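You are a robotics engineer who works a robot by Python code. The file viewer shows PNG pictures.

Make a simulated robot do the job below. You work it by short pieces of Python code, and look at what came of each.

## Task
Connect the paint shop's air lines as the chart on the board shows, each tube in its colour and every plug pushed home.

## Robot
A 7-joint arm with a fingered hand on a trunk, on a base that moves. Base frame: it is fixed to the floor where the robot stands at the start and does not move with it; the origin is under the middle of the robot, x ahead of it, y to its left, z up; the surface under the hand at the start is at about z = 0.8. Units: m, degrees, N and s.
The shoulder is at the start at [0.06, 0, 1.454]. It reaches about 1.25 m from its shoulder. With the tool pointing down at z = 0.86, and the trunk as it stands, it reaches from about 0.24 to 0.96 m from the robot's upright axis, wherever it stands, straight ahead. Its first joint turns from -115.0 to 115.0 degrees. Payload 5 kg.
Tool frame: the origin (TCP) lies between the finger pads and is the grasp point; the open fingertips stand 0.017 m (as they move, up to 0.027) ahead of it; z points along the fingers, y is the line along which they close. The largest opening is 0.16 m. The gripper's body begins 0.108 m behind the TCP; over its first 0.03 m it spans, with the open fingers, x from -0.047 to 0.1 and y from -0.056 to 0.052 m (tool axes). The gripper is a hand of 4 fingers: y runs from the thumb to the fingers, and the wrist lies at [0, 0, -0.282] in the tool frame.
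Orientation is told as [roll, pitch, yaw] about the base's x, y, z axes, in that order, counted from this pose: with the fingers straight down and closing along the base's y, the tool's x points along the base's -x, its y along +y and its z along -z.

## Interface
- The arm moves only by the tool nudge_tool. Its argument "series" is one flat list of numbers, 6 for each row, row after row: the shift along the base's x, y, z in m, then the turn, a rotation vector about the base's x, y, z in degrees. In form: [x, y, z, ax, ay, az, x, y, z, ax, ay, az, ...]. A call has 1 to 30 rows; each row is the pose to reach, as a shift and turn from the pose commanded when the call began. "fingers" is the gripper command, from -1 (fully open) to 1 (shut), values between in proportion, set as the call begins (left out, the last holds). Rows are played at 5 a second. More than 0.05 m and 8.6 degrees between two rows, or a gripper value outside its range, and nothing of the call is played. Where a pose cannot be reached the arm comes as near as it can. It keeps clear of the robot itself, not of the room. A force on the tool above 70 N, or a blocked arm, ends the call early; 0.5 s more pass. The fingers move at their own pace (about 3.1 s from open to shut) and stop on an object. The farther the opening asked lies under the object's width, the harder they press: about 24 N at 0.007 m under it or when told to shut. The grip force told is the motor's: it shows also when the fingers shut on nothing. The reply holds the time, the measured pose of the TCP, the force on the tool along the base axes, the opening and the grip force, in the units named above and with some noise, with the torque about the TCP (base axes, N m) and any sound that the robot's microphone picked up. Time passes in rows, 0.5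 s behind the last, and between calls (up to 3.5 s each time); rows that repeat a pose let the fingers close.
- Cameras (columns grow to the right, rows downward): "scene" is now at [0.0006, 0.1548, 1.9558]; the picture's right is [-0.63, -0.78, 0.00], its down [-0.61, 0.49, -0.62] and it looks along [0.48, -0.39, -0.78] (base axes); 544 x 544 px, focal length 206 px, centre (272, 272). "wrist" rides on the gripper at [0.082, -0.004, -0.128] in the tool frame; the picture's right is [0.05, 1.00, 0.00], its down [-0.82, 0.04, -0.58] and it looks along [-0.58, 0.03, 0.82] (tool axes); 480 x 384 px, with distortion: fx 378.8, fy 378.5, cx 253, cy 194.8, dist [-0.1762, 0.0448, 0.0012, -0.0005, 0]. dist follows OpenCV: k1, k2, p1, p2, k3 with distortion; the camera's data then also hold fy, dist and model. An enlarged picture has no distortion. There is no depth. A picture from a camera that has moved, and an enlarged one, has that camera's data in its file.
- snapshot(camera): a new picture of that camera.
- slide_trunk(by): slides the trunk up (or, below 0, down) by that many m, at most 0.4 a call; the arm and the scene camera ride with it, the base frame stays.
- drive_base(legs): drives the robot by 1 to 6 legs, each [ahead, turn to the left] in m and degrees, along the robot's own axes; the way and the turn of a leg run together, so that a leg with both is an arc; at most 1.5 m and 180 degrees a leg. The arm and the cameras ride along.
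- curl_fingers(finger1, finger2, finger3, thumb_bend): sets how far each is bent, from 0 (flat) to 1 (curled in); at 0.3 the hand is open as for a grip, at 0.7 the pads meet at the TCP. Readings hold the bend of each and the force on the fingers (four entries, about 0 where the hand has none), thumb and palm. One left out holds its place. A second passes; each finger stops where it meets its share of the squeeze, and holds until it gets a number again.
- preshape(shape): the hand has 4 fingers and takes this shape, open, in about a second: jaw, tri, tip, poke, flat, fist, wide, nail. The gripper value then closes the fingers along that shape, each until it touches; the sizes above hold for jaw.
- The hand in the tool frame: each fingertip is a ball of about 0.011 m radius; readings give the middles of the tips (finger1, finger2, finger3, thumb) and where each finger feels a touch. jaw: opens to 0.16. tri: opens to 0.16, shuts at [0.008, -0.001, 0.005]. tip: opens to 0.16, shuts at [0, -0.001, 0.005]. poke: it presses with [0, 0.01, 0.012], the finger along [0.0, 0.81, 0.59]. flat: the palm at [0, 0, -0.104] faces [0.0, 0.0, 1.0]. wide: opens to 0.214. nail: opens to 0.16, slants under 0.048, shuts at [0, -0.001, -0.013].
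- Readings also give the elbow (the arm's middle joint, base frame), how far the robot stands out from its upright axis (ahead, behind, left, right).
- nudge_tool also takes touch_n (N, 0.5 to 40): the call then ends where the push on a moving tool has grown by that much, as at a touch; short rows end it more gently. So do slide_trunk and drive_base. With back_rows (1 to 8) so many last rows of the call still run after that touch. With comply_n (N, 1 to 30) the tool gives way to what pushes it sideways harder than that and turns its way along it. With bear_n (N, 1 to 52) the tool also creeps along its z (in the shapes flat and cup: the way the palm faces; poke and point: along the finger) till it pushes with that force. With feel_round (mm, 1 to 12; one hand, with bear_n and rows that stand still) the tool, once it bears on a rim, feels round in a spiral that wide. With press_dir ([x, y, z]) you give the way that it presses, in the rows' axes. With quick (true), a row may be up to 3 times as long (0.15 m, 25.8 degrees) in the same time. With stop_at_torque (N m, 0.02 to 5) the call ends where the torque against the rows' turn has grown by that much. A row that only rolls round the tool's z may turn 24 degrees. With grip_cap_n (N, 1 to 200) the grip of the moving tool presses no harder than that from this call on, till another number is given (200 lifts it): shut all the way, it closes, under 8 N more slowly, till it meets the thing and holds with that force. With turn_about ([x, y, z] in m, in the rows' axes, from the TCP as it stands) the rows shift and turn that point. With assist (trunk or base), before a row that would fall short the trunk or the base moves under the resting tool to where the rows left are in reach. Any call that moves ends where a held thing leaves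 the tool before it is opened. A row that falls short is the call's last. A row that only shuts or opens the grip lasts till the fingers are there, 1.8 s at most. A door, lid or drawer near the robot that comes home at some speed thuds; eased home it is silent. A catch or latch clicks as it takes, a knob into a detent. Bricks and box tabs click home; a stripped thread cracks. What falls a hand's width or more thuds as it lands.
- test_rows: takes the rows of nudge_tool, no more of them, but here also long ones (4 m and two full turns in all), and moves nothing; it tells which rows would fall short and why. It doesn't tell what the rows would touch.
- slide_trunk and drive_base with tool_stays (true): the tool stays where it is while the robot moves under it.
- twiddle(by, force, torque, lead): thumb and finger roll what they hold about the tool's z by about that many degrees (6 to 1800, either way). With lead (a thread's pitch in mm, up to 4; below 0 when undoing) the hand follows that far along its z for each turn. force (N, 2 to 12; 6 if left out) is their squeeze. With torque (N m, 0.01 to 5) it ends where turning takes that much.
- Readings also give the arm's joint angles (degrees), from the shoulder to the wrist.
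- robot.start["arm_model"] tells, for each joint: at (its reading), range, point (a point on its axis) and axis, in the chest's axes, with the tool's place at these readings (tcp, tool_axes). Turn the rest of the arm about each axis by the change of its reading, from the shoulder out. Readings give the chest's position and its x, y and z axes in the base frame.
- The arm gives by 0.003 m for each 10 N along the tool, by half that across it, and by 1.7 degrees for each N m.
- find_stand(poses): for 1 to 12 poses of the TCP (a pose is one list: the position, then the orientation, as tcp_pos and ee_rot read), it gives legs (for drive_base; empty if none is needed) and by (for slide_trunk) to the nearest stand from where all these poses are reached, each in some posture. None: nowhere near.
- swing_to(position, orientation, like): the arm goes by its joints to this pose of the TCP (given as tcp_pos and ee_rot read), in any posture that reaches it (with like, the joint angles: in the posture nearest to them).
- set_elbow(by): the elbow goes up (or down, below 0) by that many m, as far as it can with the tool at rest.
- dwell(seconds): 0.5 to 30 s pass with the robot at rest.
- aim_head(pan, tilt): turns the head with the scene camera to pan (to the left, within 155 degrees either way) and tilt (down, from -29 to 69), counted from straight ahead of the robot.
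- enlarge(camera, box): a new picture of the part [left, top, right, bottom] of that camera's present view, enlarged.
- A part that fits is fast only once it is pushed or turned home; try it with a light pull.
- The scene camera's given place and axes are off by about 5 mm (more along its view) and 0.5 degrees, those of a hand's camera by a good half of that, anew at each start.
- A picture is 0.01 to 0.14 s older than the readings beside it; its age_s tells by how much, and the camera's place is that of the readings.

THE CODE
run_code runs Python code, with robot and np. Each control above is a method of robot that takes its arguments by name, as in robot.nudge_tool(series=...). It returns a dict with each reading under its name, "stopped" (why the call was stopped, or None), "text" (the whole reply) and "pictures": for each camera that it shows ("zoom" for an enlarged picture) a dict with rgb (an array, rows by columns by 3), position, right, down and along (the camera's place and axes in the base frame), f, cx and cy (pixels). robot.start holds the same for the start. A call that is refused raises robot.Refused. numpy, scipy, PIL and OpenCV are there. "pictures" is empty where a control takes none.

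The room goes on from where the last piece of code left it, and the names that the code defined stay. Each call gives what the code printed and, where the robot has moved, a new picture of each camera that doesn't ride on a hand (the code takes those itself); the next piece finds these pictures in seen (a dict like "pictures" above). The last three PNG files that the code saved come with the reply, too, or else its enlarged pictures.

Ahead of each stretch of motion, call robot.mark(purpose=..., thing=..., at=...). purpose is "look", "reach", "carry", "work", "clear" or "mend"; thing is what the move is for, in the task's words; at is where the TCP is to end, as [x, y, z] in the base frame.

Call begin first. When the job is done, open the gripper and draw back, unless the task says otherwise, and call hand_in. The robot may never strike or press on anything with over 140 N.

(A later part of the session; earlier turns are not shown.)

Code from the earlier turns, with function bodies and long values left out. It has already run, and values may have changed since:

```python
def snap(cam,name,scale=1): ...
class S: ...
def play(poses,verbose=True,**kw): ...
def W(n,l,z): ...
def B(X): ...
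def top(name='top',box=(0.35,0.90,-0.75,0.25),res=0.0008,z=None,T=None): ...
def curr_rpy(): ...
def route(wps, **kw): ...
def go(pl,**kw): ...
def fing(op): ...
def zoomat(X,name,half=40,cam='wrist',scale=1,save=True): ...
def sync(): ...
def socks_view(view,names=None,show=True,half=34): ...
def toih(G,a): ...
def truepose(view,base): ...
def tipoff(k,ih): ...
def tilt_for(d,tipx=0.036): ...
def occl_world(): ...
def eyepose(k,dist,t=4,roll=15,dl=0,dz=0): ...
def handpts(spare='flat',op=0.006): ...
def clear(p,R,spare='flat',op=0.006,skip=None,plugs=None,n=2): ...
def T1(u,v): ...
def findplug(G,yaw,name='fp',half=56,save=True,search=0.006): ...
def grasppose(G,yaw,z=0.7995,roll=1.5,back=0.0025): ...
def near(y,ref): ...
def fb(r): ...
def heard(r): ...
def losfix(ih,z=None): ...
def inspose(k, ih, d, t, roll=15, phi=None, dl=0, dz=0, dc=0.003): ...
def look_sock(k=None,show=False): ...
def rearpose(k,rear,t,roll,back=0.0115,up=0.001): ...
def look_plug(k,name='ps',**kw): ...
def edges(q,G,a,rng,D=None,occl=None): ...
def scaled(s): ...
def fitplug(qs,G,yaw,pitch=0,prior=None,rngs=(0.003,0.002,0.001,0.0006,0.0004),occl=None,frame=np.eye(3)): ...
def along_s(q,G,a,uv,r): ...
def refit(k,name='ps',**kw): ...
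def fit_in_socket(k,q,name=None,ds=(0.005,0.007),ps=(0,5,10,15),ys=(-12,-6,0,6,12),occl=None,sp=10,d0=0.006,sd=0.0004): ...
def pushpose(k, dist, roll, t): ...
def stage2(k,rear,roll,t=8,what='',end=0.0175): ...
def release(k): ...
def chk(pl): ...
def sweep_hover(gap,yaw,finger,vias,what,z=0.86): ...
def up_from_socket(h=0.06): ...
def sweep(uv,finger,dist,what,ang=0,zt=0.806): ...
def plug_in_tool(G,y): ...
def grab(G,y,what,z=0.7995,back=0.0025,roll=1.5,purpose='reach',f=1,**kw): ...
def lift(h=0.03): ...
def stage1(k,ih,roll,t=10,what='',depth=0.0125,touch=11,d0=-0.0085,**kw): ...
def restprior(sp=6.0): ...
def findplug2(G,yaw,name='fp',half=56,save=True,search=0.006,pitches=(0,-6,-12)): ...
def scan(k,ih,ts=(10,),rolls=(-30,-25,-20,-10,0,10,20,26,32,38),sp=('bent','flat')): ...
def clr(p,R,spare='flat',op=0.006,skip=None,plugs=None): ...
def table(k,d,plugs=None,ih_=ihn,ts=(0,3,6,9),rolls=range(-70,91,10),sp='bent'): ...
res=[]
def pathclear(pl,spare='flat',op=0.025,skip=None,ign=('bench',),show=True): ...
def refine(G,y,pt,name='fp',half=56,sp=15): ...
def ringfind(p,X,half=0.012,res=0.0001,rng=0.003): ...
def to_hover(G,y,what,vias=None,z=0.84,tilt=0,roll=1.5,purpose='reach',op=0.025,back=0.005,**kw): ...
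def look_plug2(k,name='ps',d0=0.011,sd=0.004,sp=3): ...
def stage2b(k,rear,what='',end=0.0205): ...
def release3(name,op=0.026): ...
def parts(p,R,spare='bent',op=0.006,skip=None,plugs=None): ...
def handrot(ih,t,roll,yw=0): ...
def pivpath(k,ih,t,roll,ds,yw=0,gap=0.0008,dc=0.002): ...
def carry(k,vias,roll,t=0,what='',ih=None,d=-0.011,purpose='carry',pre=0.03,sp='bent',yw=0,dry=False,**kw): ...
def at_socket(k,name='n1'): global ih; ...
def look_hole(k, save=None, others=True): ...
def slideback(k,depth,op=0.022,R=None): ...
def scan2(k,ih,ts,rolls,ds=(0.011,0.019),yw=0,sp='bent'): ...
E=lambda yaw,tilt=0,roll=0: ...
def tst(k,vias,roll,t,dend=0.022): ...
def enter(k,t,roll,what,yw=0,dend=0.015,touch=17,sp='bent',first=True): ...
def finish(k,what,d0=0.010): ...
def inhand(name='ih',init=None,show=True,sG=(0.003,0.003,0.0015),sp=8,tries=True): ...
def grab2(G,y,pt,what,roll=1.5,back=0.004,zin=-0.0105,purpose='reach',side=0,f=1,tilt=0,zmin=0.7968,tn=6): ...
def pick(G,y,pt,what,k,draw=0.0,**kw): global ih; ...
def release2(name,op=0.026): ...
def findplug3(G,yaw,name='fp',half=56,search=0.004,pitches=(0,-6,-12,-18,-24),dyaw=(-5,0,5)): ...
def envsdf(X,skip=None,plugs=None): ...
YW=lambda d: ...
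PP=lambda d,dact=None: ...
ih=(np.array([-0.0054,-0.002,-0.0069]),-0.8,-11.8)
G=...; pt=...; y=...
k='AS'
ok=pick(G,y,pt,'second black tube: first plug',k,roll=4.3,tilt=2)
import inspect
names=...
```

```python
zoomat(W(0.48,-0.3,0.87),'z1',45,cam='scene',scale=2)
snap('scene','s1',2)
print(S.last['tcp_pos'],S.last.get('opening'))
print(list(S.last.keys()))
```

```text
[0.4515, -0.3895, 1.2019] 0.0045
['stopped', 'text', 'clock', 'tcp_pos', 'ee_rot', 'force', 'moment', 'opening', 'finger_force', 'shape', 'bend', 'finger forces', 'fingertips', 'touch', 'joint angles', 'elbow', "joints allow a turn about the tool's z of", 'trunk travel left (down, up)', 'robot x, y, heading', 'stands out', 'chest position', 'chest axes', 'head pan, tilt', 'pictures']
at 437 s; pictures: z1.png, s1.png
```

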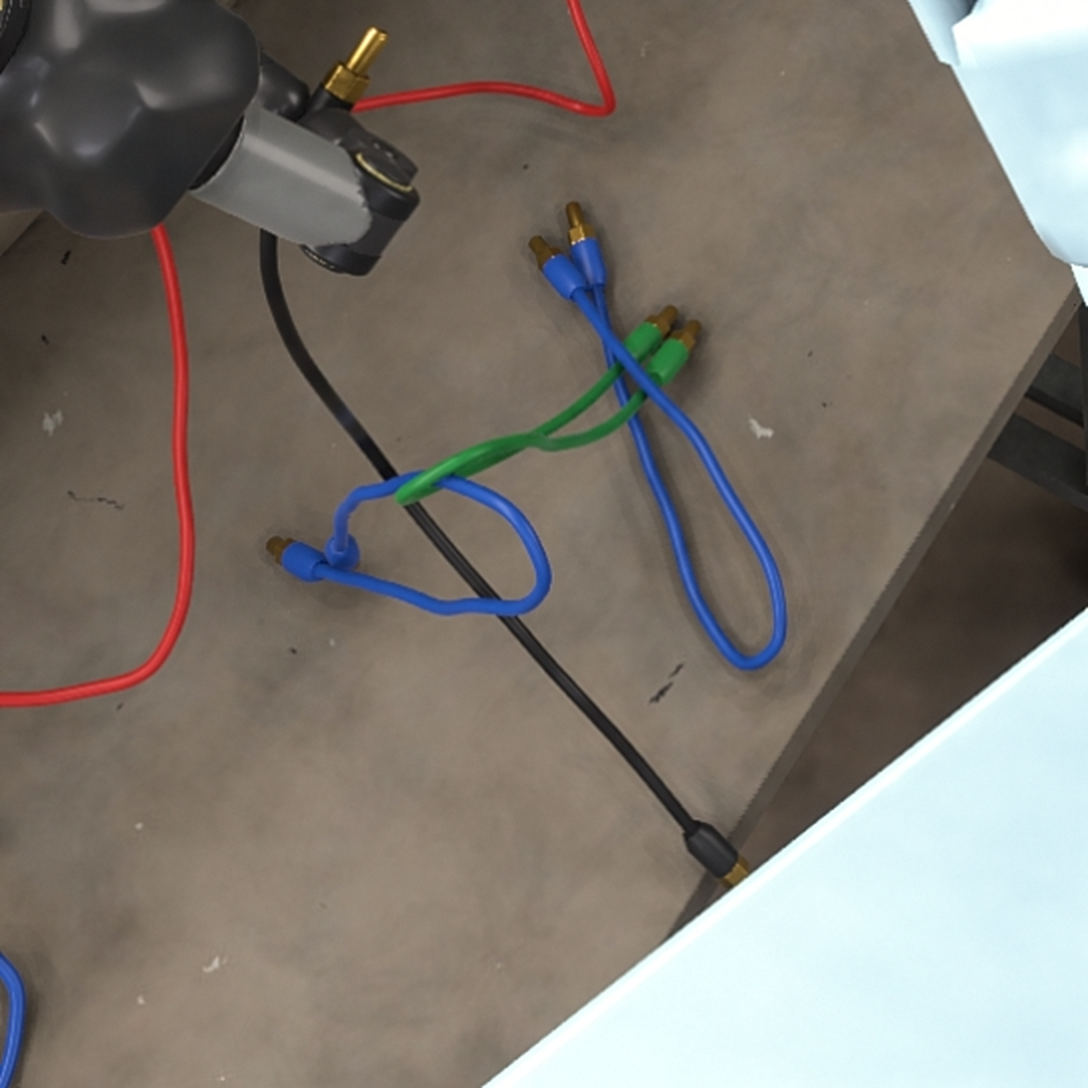

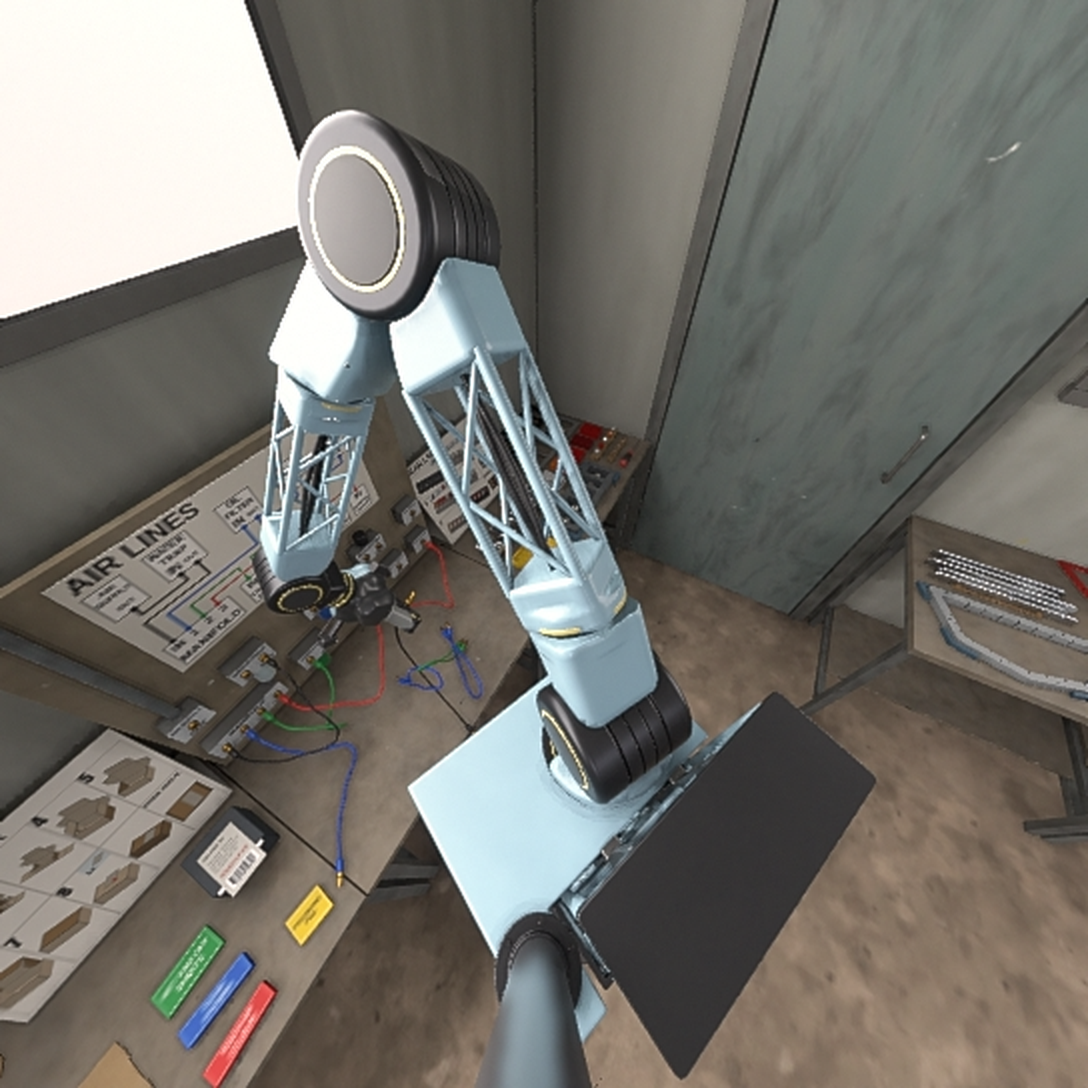

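```python
sync()
wps=[(W(0.58,-0.31,1.27),E(-95,-22)),(W(0.62,-0.30,1.36),E(-85,-20))]
pl=route(wps,step=0.025,astep=5)
print(len(pl)); chk(pl); pathclear(pl,'bent',0.006)
```

```text
10
clear 211 201 185 170 157 147 138 128 118 115 board
at 437 s; pictures: scene
```

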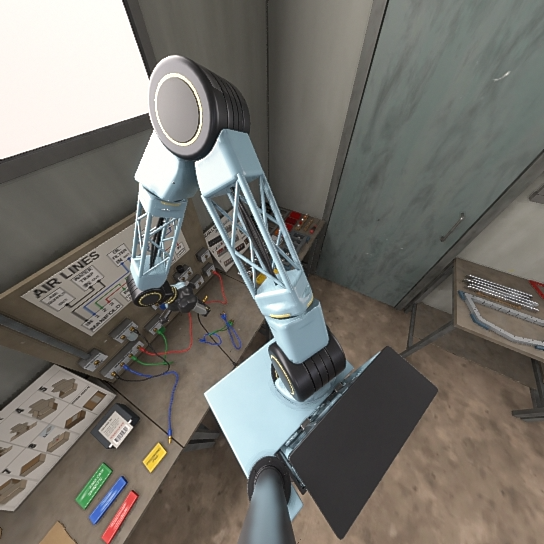

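```python
print(chk(pl))
robot.mark(purpose='carry',thing='black tube for AIR SUPPLY OUT',at=list(map(float,W(0.62,-0.30,1.36))))
r=go(pl)
top('t0')
zoomat(W(0.52,-0.3,0.87),'z1',50,cam='scene',scale=2)
```

```text
True
{'stopped': None, 'clock': 439.6, 'tcp_pos': [0.5633, -0.4004, 1.3605], 'ee_rot': [0.5, -20.2, -94.8], 'force': [0.8, 0.4, -0.4], 'moment': [-0.06, 0.02, 0.03], 'opening': 0.0045, 'finger_force': 23.5, 'joint angles': [16.9, 25.7, 52.6, 115.9, -47.9, 60.5, 35.5]}
at 441 s; pictures: scene, t0.png, z1.png
```

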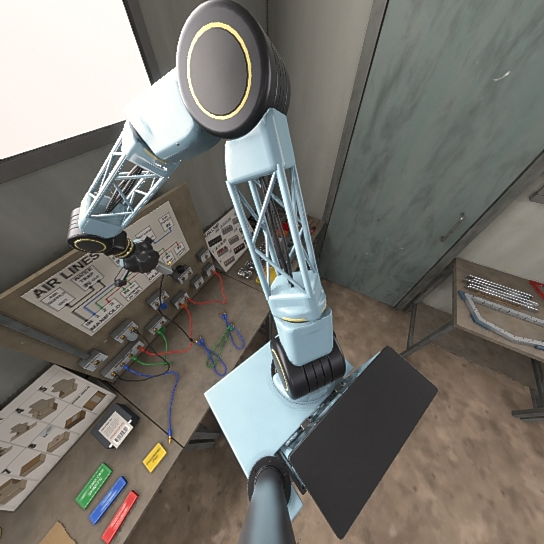

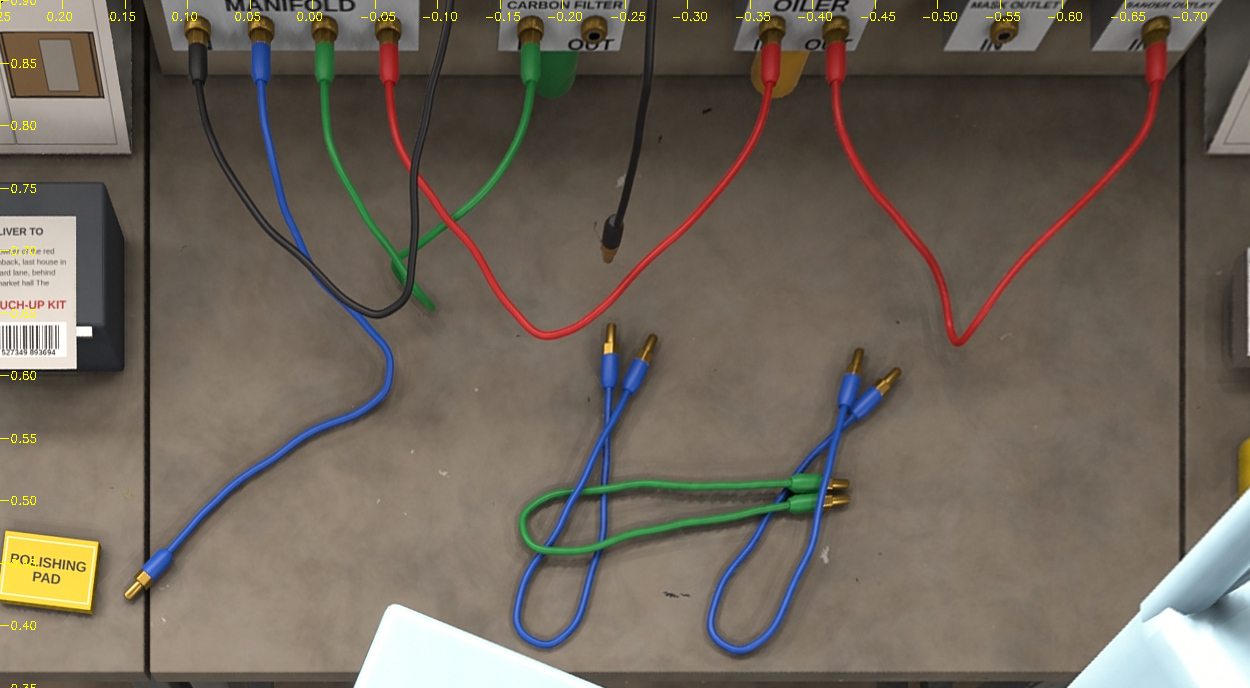

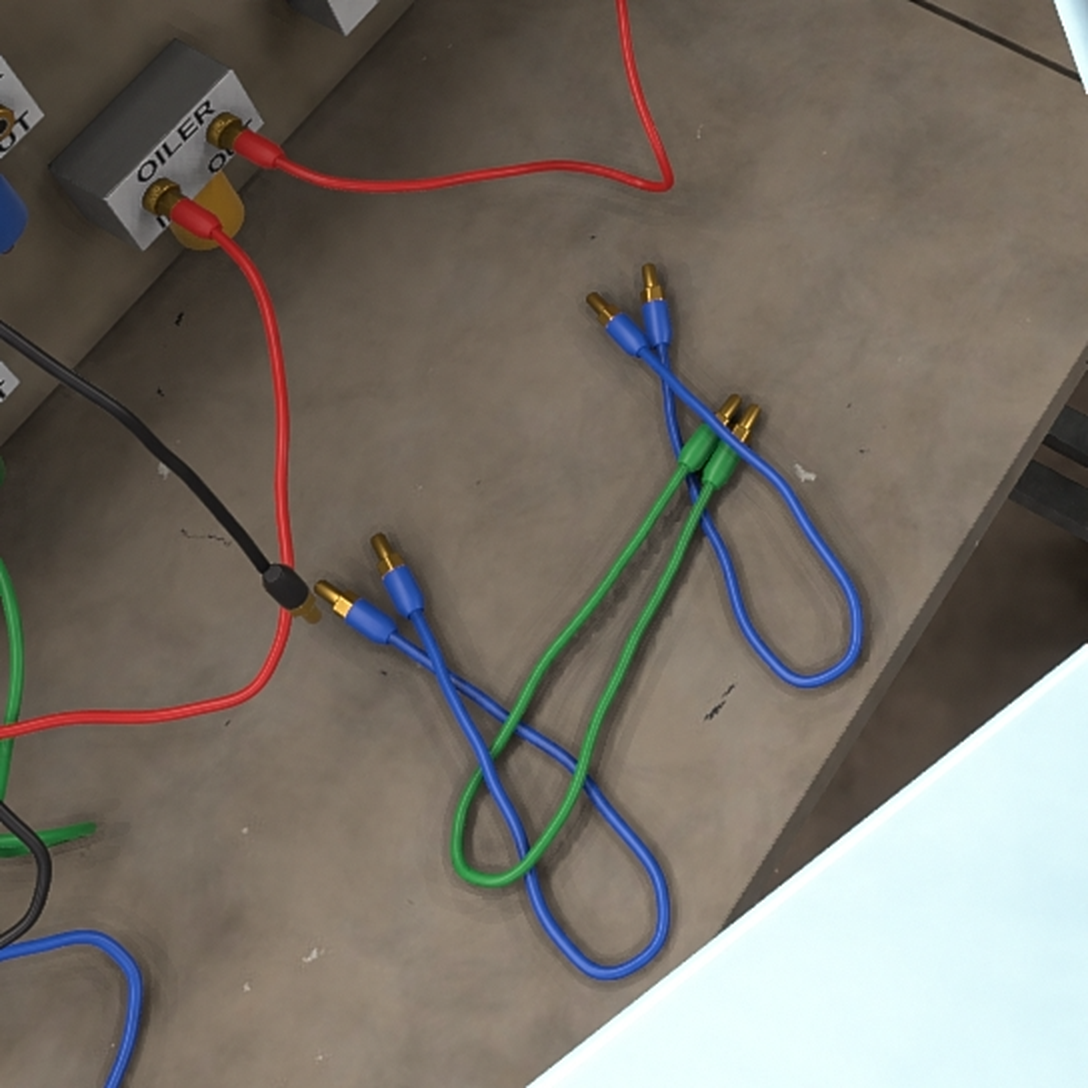

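```python
print(ih)
ih_=inhand('ih',init=ih)
print(ih_)
scan2('AS',ih_,(0,3,6),(-40,-35,-30,-25,-20,20,25,30,35,40),ds=(0.0,0.011,0.019,0.022))
```

```text
(array([-0.0035, -0.0025, -0.0061]), np.float64(0.4453979834604505), np.float64(-0.5285169544756194))
in hand G [-4.2 -2.3 -5.1] yaw 1.0 pitch 2.4 inl 0.95 score 35 scale 1.002
(array([-0.0042, -0.0023, -0.0051]), np.float64(0.9973412842306246), np.float64(2.378753761492496))
AS t 0 -40:16/5/-3/-6 -35:16/5/-3/-6 -30:14/5/-3/-6 -25:10/-0/-7/-10 -20:8/-3/-10/-13 20:7/-4/-12/-15 25:9/-2/-8/-10 30:13/4/-4/-7 35:15/4/-4/-6 40:15/4/-4/-6
AS t 3 -40:29/18/10/7 -35:24/17/10/7 -30:19/10/4/3 -25:15/5/-2/-5 -20:15/4/-4/-7 20:13/2/-6/-9 25:14/4/-3/-6 30:18/9/1/-2 35:19/8/0/-2 40:19/8/0/-2
AS t 6 -40:29/18/11/8 -35:29/18/11/8 -30:24/15/9/7 -25:21/11/3/1 -20:20/10/2/-1 20:19/8/0/-3 25:20/10/2/-0 30:23/13/5/2 35:23/12/4/1 40:23/12/4/1
at 444 s; pictures: ih.png
```

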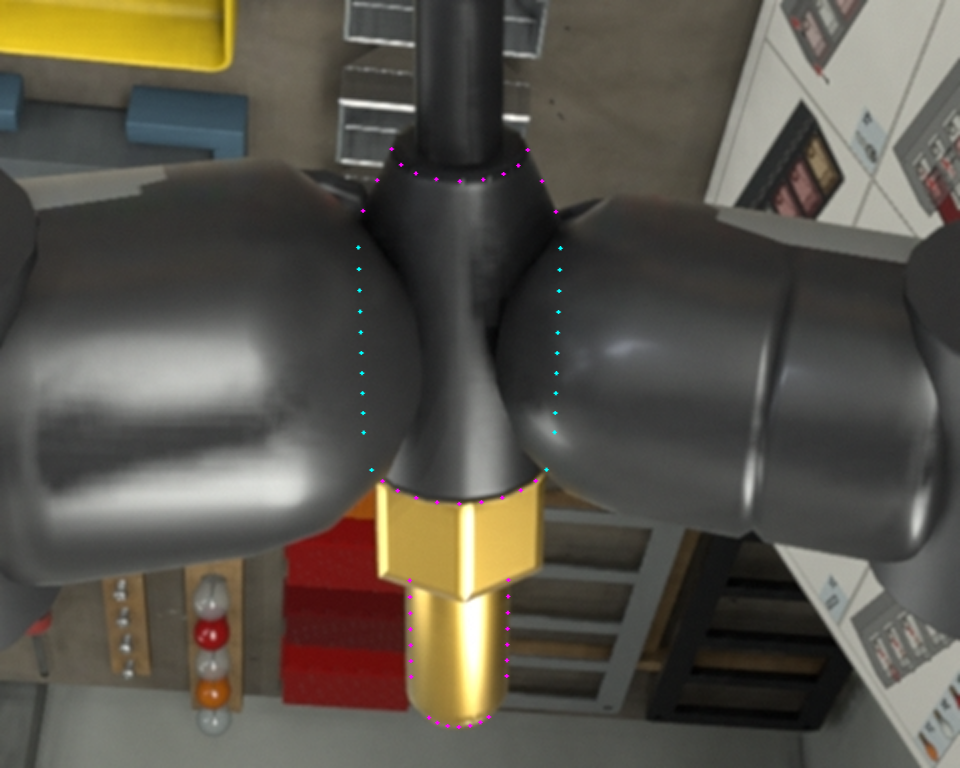

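```python
ih=ih_
sync()
vias=[(W(0.54,-0.14,1.34),E(-85,-15)),(W(0.51,-0.07,1.24),E(-80,-10)),(W(0.52,-0.02,1.13),E(-60,-5,-5)),(W(0.62,0.05,1.07),E(-15,0,-28))]
pl=carry('AS',vias,-35,t=3,what='black tube for AIR SUPPLY OUT',ih=ih,dry=True)
print(type(pl))
try: tst('AS',vias,-35,3)
except Exception as e: print(e)
```

```text
clear 120 136 152 168 183 197 205 213 220 200 179 165 162 157 142 132 126 124 116 94 73 44 33 pipe
<class 'NoneType'>
at 448 s; pictures: scene
```

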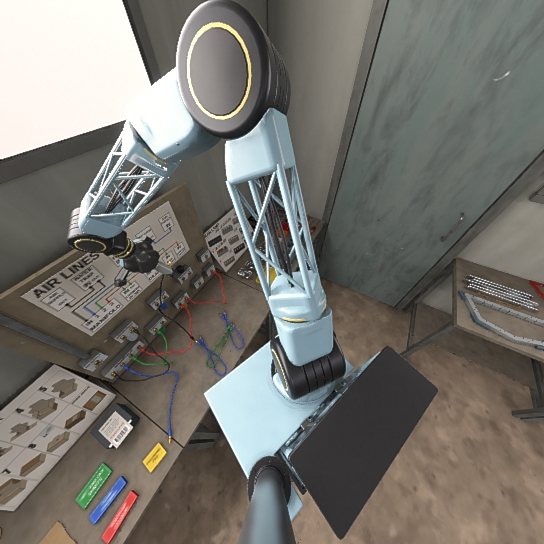

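```python
ok=tst('AS',vias,-35,3)
print(ok)
if ok:
    carry('AS',vias,-35,t=3,what='black tube for AIR SUPPLY OUT',ih=ih,step=0.035)
    top('t0')
    at_socket('AS')
```

```text
every row is in reach
clear 120 136 152 167 183 197 205 213 220 202 180 166 162 159 143 133 126 124 116 94 73 44 33 pipe
23 {'stopped': None, 'clock': 455.2, 'tcp_pos': [0.741, -0.0626, 1.0415], 'ee_rot': [-34.9, -0.5, -9.8], 'force': [0.2, -0.2, 0.9], 'moment': [0.0, -0.03, 0.0], 'opening': 0.0041, 'finger_force': 24.4, 'joint angles': [-34.8, 77.2, 41.6, 68.2, -69.1, 85.3, -21.0]}
{'stopped': None, 'tcp_pos': [0.741, -0.0626, 1.0415], 'force': [0.2, -0.2, 0.9], 'opening': 0.0041, 'finger_force': 24.4, 'finger forces': [0.0, 20.4, 0.0, 0.0, 18.2, 0.0], 'bend': [0.27, 0.74, 0.27, 0.87], 'touch': [None, [0.0005, 0.0053, -0.0039], None, [0.0007, -0.0075, -0.0035]]}
holes [('AS', 0.6, [-0.2, 1.8])] offset [ 0.7 -0.5  1.3]
in hand G [-4.4 -1.9 -4.9] yaw 0.8 pitch 2.5 inl 0.97 score 35 scale 0.999
tip from mouth (n,l,z) mm [-11.8   0.   -2.3] plug yaw 1.8 pitch 2.3
at 456 s; pictures: scene, t0.png, ih.png, n1.png
```

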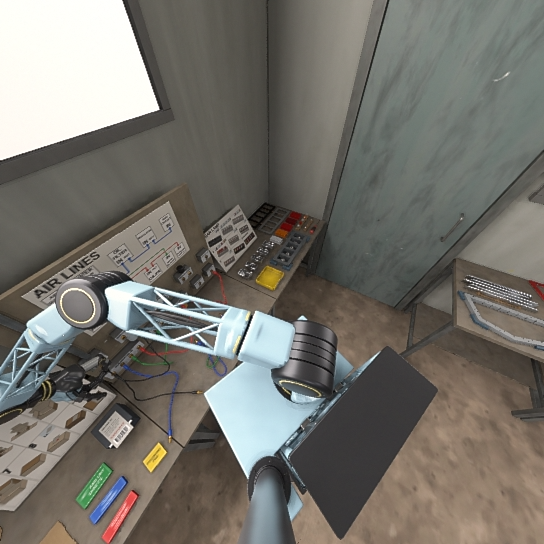

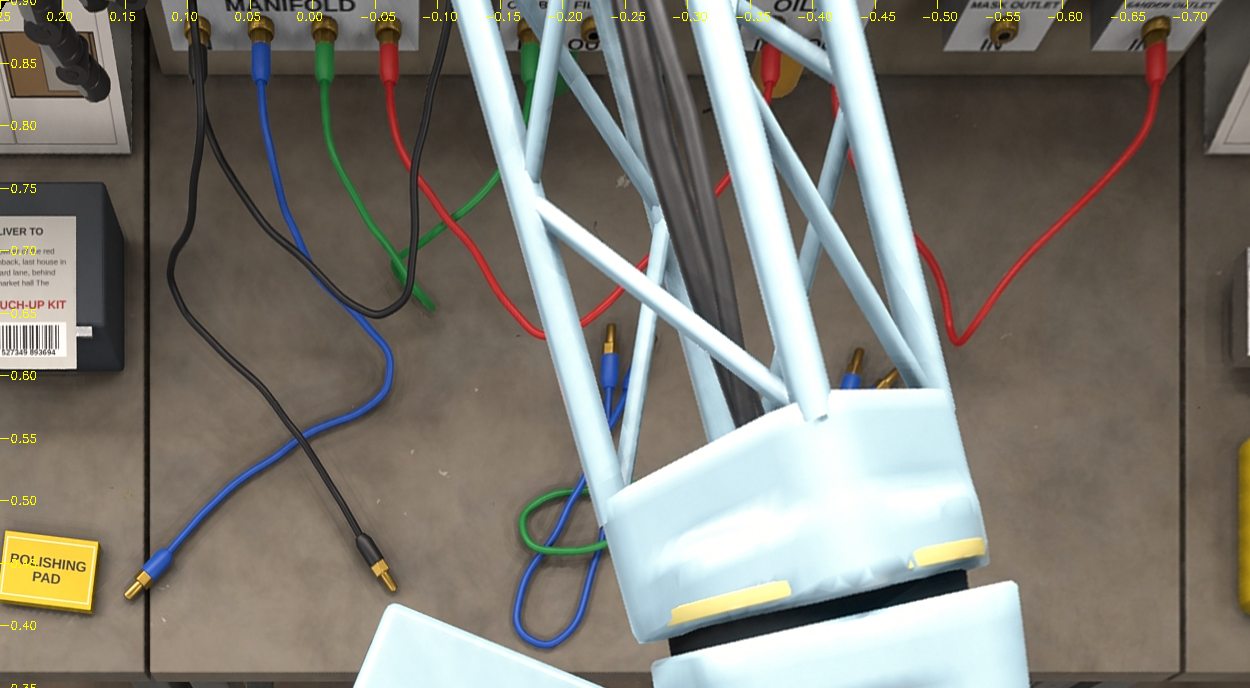

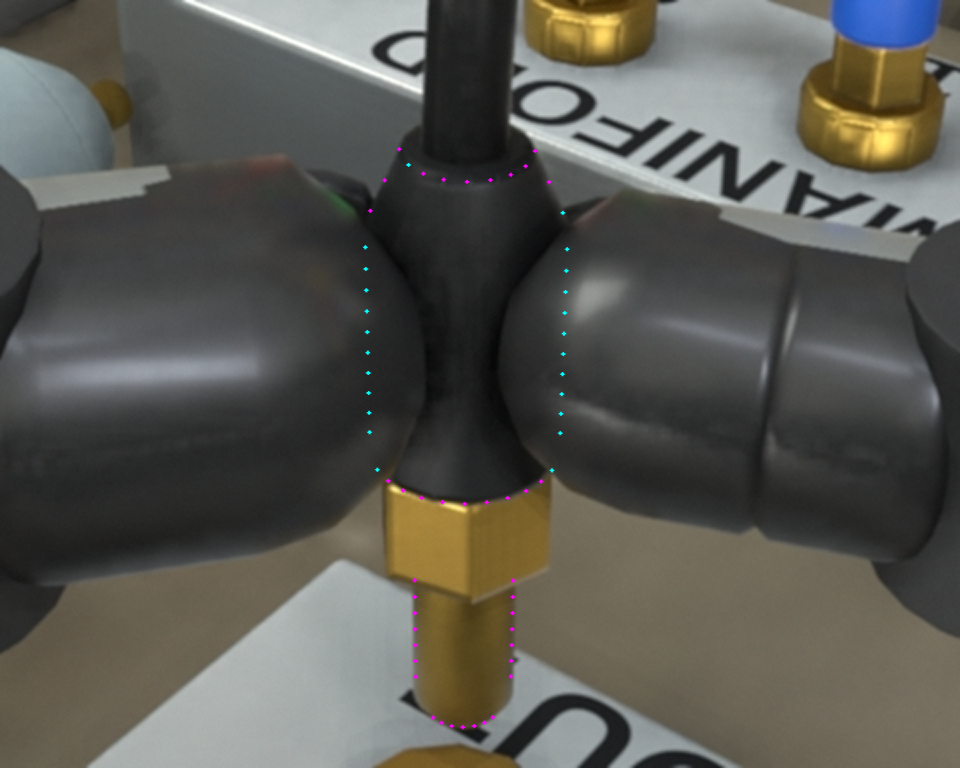

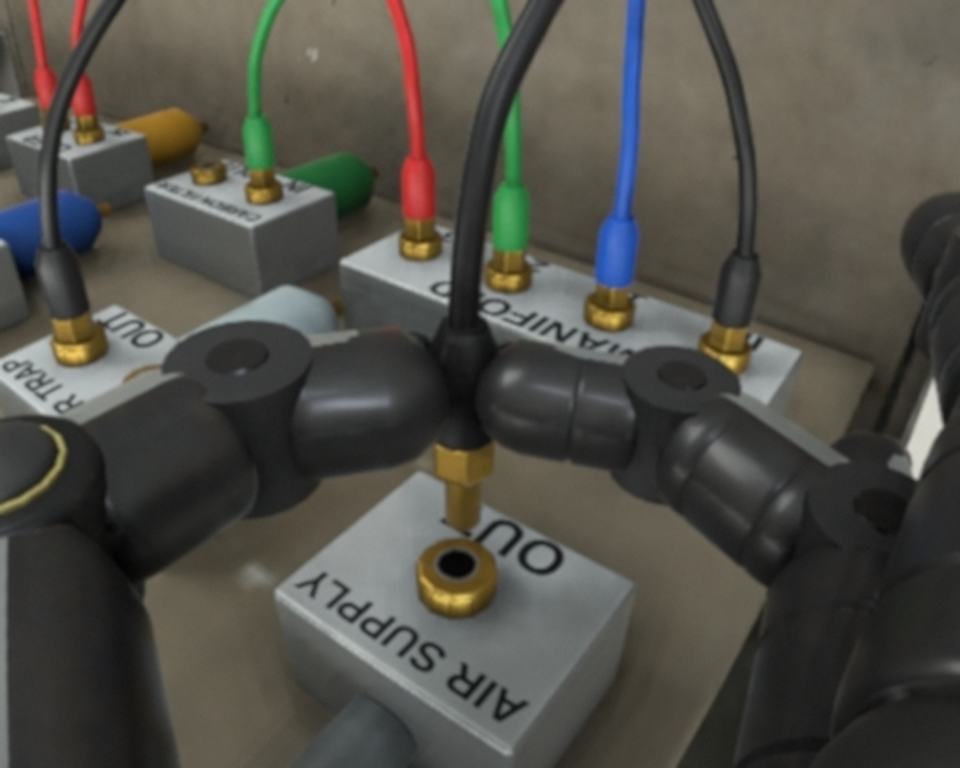

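```python
k='AS'
r=enter(k,2.5,-35,'black plug into AIR SUPPLY OUT',dend=0.0255,touch=25)
snap('wrist','w1',2)
```

```text
holes [('AS', 0.44, [0.9, 1.5]), ('WT_IN', 0.59, [0.4, 1.1])] offset [-0.   1.   1.5]
tip from mouth (n,l,z) mm [-3.8  0.1  0.9] plug yaw 1.8 pitch 2.3
clear 25 23 21 20 19 18 18 17 17 16 15 13 11 9 8 board
{'stopped': None, 'tcp_pos': [0.7577, -0.0644, 1.0443], 'force': [-1.3, -0.5, -0.1], 'opening': 0.0039, 'finger_force': 23.3, 'finger forces': [0.1, 19.1, 0.0, 0.1, 18.7, 0.0], 'bend': [0.27, 0.74, 0.27, 0.87], 'touch': [None, [0.0015, 0.0053, -0.0041], None, [-0.0007, -0.0082, -0.0034]]}
{'stopped': None, 'tcp_pos': [0.7734, -0.0652, 1.0469], 'force': [-14.6, 1.9, -1.3], 'opening': 0.0033, 'finger_force': 23.9, 'finger forces': [0.0, 27.0, 0.0, 0.1, 19.4, 0.1], 'bend': [0.27, 0.74, 0.27, 0.59], 'touch': [None, [-0.0012, 0.0042, -0.0038], None, [-0.0018, -0.0078, -0.0033]]}
at 460 s; pictures: scene, n2.png, w1.png
```

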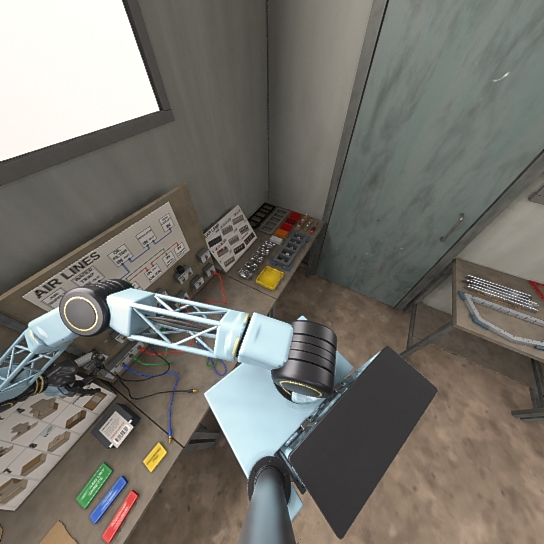

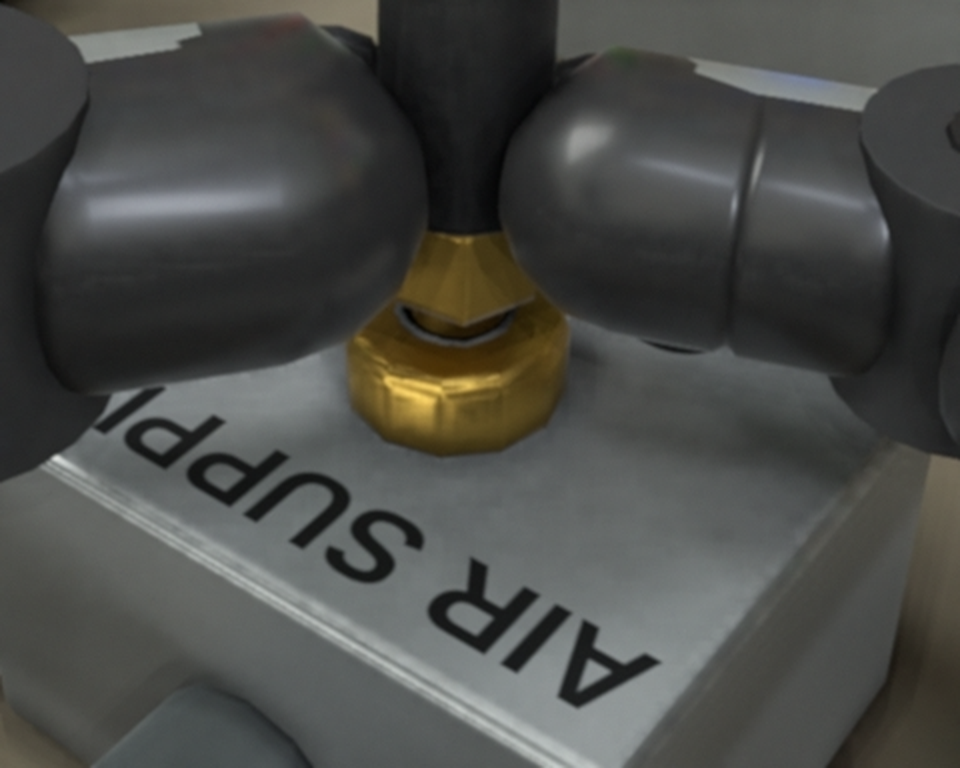

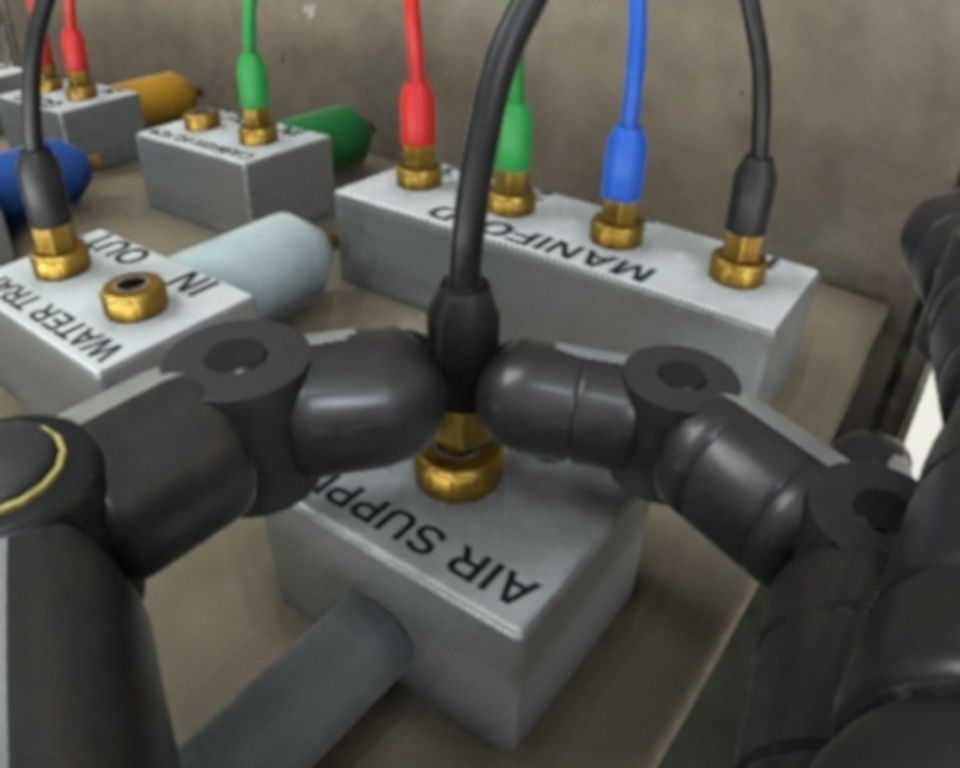

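```python
r=finish(k,'black plug into AIR SUPPLY OUT',d0=0.014)
snap('wrist','w1',2)
```

```text
clear 11 17 22 28 30 board
{'stopped': None, 'tcp_pos': [0.7433, -0.0642, 1.0389], 'force': [-0.4, -0.7, 0.3], 'opening': 0.0223, 'finger_force': 0.0, 'finger forces': [0.1, 0.1, 0.1, 0.0, 0.0, 0.1], 'bend': [0.03, 0.7, 0.03, 0.55], 'touch': None}
AS depth 11.9 mm yaw 0.2 pitch 1.5 inl 0.98 score 38
rear in tool [-10.9  -2.8 -11.4]
{'stopped': None, 'tcp_pos': [0.7436, -0.0648, 1.0386], 'force': [0.8, 0.0, -1.1], 'opening': 0.0, 'finger_force': 23.5, 'finger forces': [0.1, 0.0, 0.0, 0.1, 0.0, 0.0], 'bend': [0.09, 0.76, 0.07, 0.85], 'touch': None}
{'stopped': 'stopped in row 2: the force on the tool passed its limit at 127 N (the readings are from after the stop); the commanded pose is now the measured one', 'tcp_pos': [0.7446, -0.0651, 1.0379], 'force': [0.2, 0.5, 0.9], 'opening': 0.0, 'finger_force': 19.6, 'finger forces': [0.1, 0.0, 0.1, 0.0, 0.7, 0.0], 'bend': [0.18, 0.76, 0.23, 0.85], 'touch': [None, None, None, [-0.009, -0.006, -0.0122]]}
at 465 s; hardest force stop 127 N; pictures: scene, ps.png, n2.png, w1.png
```

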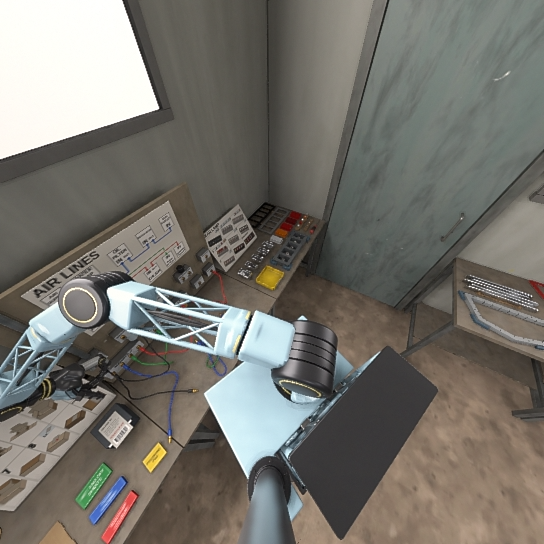

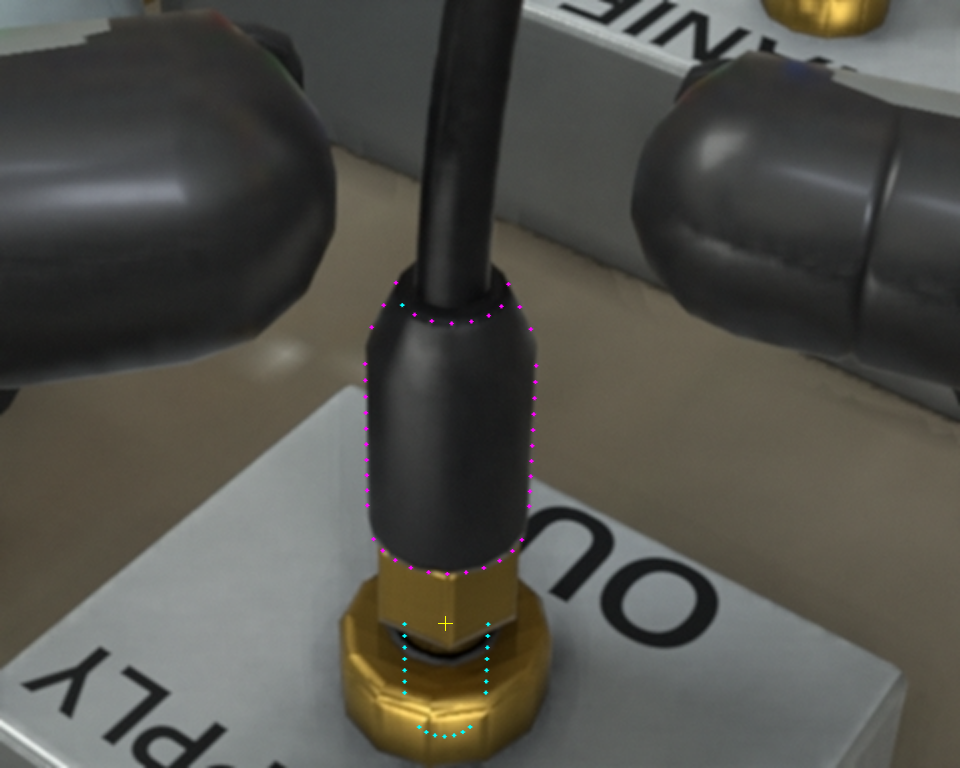

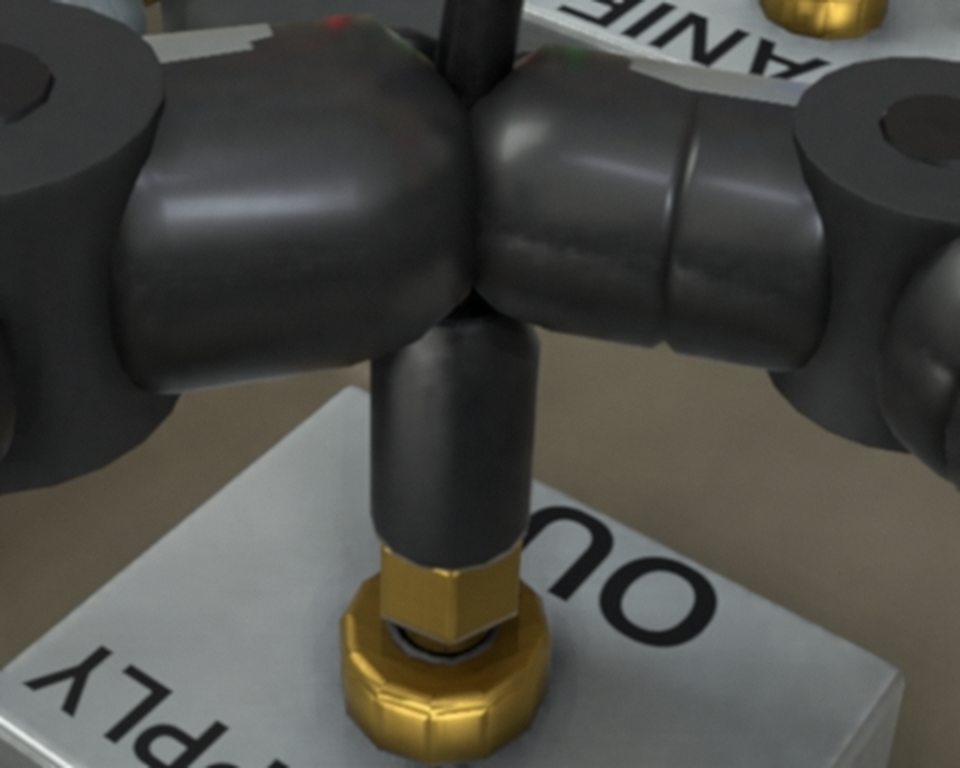

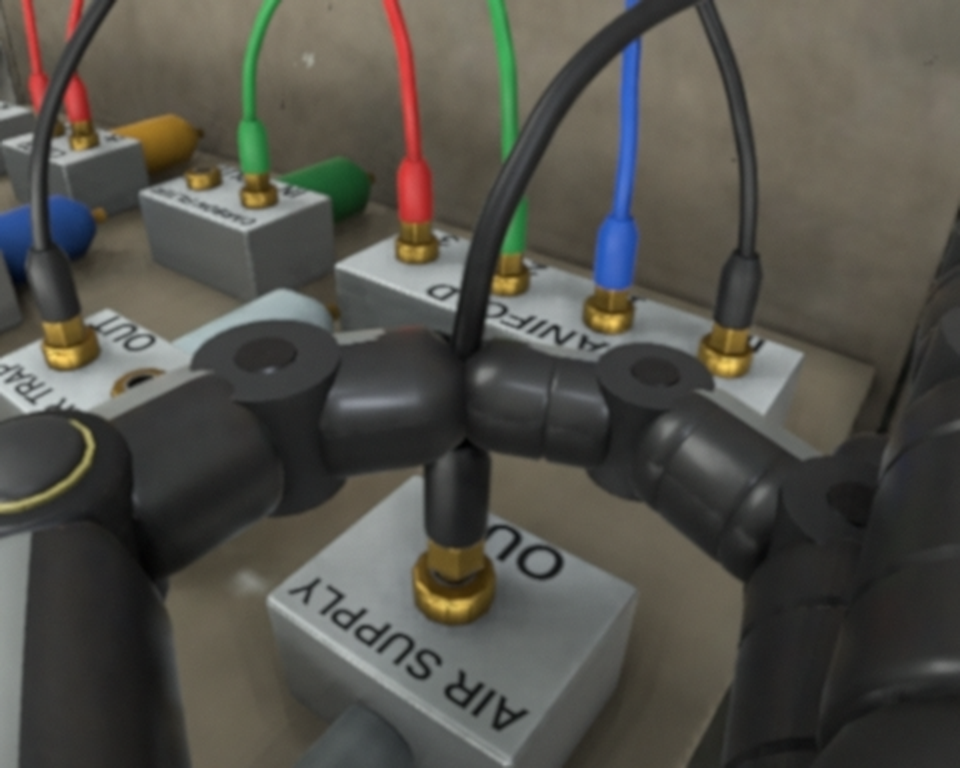

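```python
print(S.last['text'])
sync()
print(B(S.p),curr_rpy())
for sp in ('flat','bent'):
    print(sp,parts(S.p,S.R,sp,0.0))
zoomat(W(0.75,0.14,1.08),'z1',45,cam='scene',scale=2)
zoomat(W(0.72,0.25,1.3),'z2',70,cam='scene',scale=2)
```

```text
clock: 464.4
tcp_pos: [0.7446, -0.0651, 1.0379]
ee_rot: [-34.6, -0.1, -10.3]
force: [0.2, 0.5, 0.9]
moment: [0.01, -0.01, 0.0]
opening: 0.0
finger_force: 19.6
shape: nail
bend: [0.18, 0.76, 0.23, 0.85]
finger forces: [0.1, 0.0, 0.1, 0.0, 0.7, 0.0]
fingertips: [[0.0305, 0.104, 0.0011], [0.0002, 0.007, -0.0114], [-0.0297, 0.0989, 0.0018], [0.0004, -0.0126, -0.0141]]
touch: [-, -, -, [-0.009, -0.006, -0.0122]]
joint angles: [-34.4, 77.7, 42.3, 67.5, -69.3, 85.8, -21.5]
elbow: [0.5089, -0.1952, 1.5192]
joints allow a turn about the tool's z of: [250.0, -150.0]
trunk travel left (down, up): [-0.801, 0.189]
robot x, y, heading: [-0.0346, -0.2178, -31.9]
stands out: [0.613, 0.31, 0.742, 0.35]
chest position: [-0.0345, -0.2159, 1.4459]
chest axes: [[0.8514, -0.5246, -0.0002], [0.5246, 0.8514, -0.0003], [0.0003, 0.0002, 1.0]]
head pan, tilt: [-38.8, 51.6]
stops so far: 1, the hardest at 127 N
stopped in row 2: the force on the tool passed its limit at 127 N (the readings are from after the stop); the commanded pose is now the measured one
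[0.7468 0.0575 1.0381] [-34.8133  -0.0289 -10.2444]
flat 
bent
at 465 s; pictures: z1.png, z2.png
```

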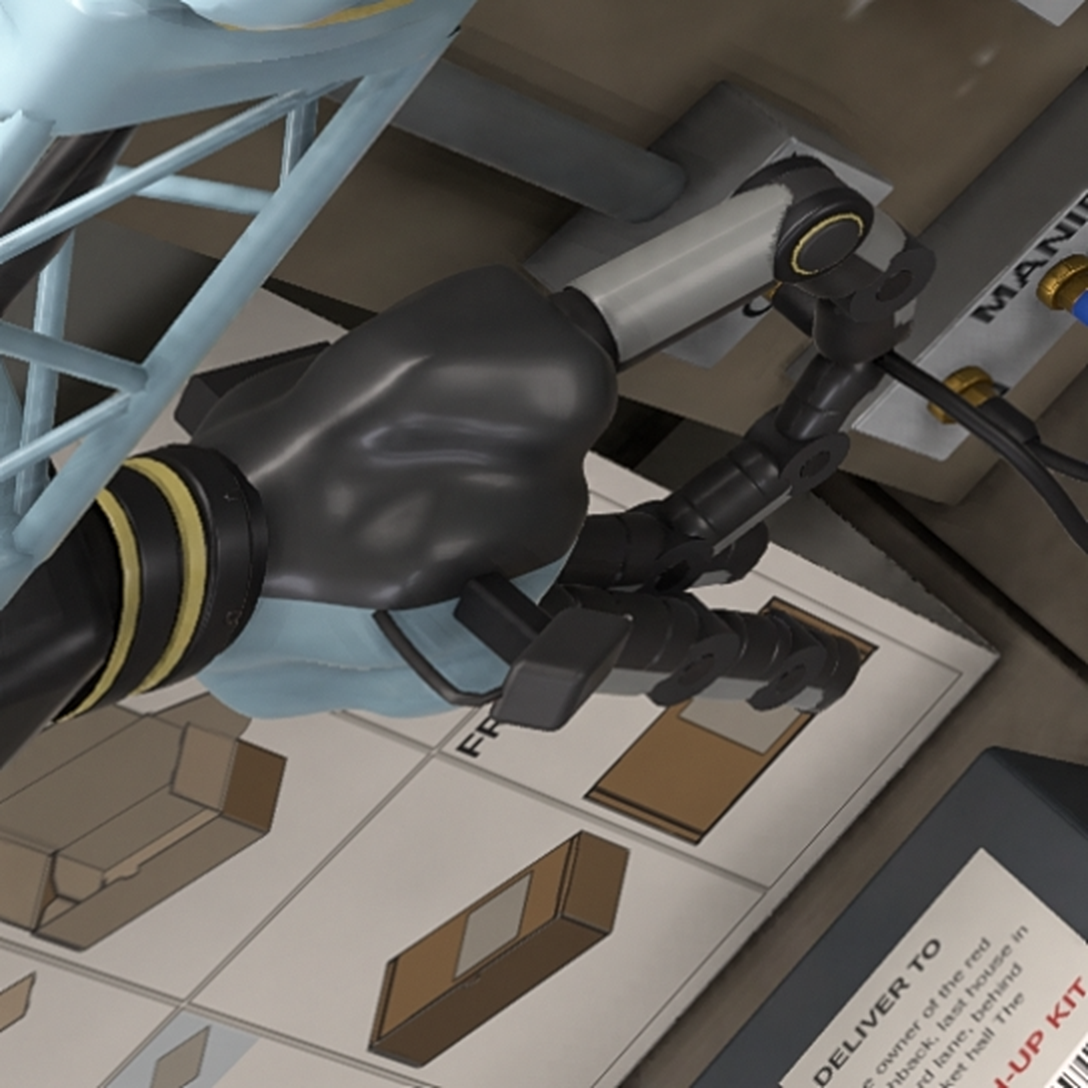

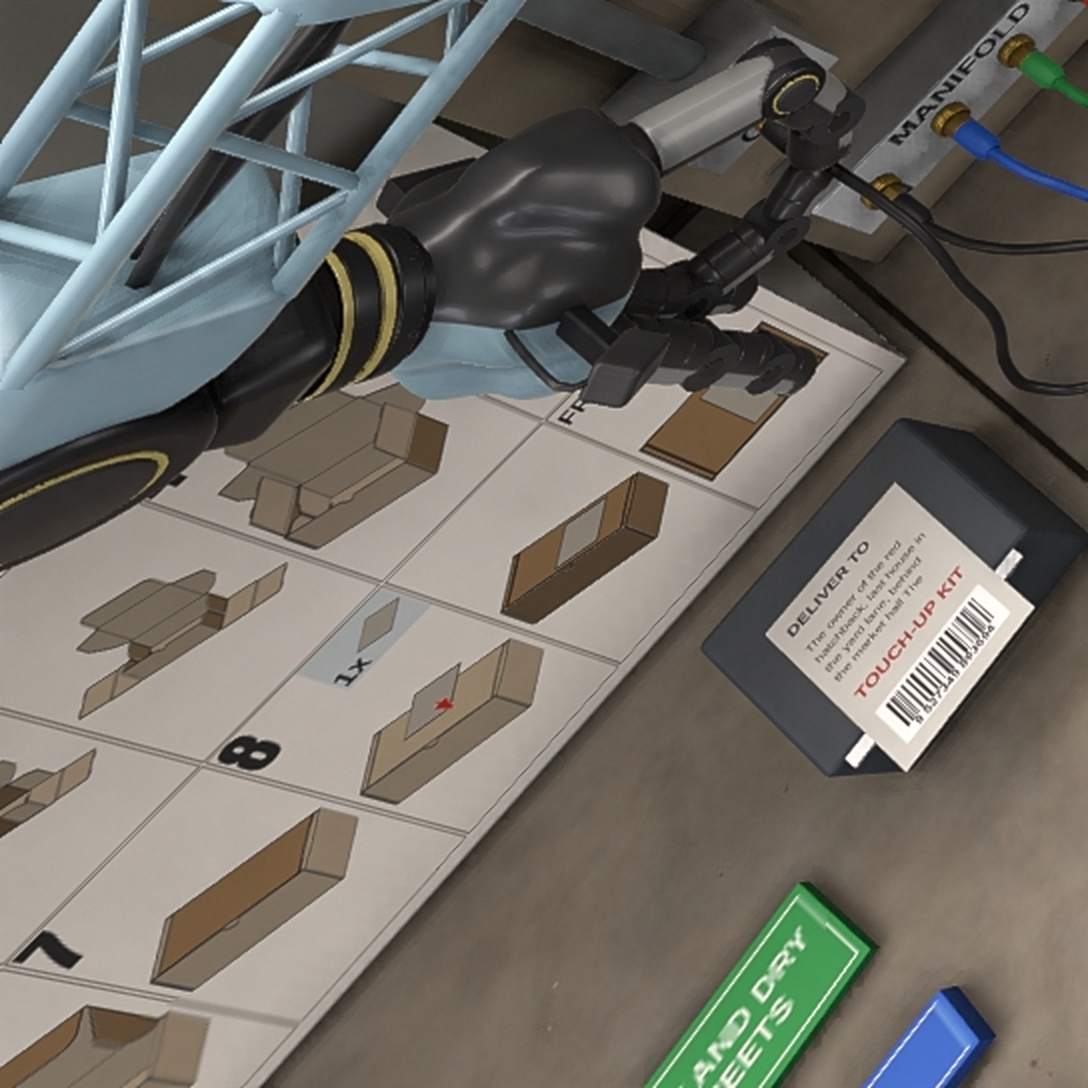

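```python
robot.mark(purpose='mend',thing='black plug into AIR SUPPLY OUT',at=list(map(float,S.p)))
r=play([(S.p,S.R)]*2,fingers=fing(0.010))
print(r['fingertips'],r['opening'],r['finger forces'],r['touch'],r['force'],r['bend'])
res=look_plug2(k,'ps',d0=0.012)
print(res)
```

```text
{'stopped': None, 'clock': 466.1, 'tcp_pos': [0.7445, -0.0653, 1.0378], 'ee_rot': [-34.6, -0.1, -10.3], 'force': [-0.2, 0.2, -0.1], 'moment': [0.01, 0.0, -0.02], 'opening': 0.0102, 'finger_force': 0.1, 'joint angles': [-34.4, 77.7, 42.3, 67.5, -69.3, 85.8, -21.5]}
Traceback (most recent call last):
  File "code172", line 3, in <module>
    print(r['fingertips'],r['opening'],r['finger forces'],r['touch'],r['force'],r['bend'])
                                                          ~^^^^^^^^^
KeyError: 'touch'
at 466 s; pictures: scene
```

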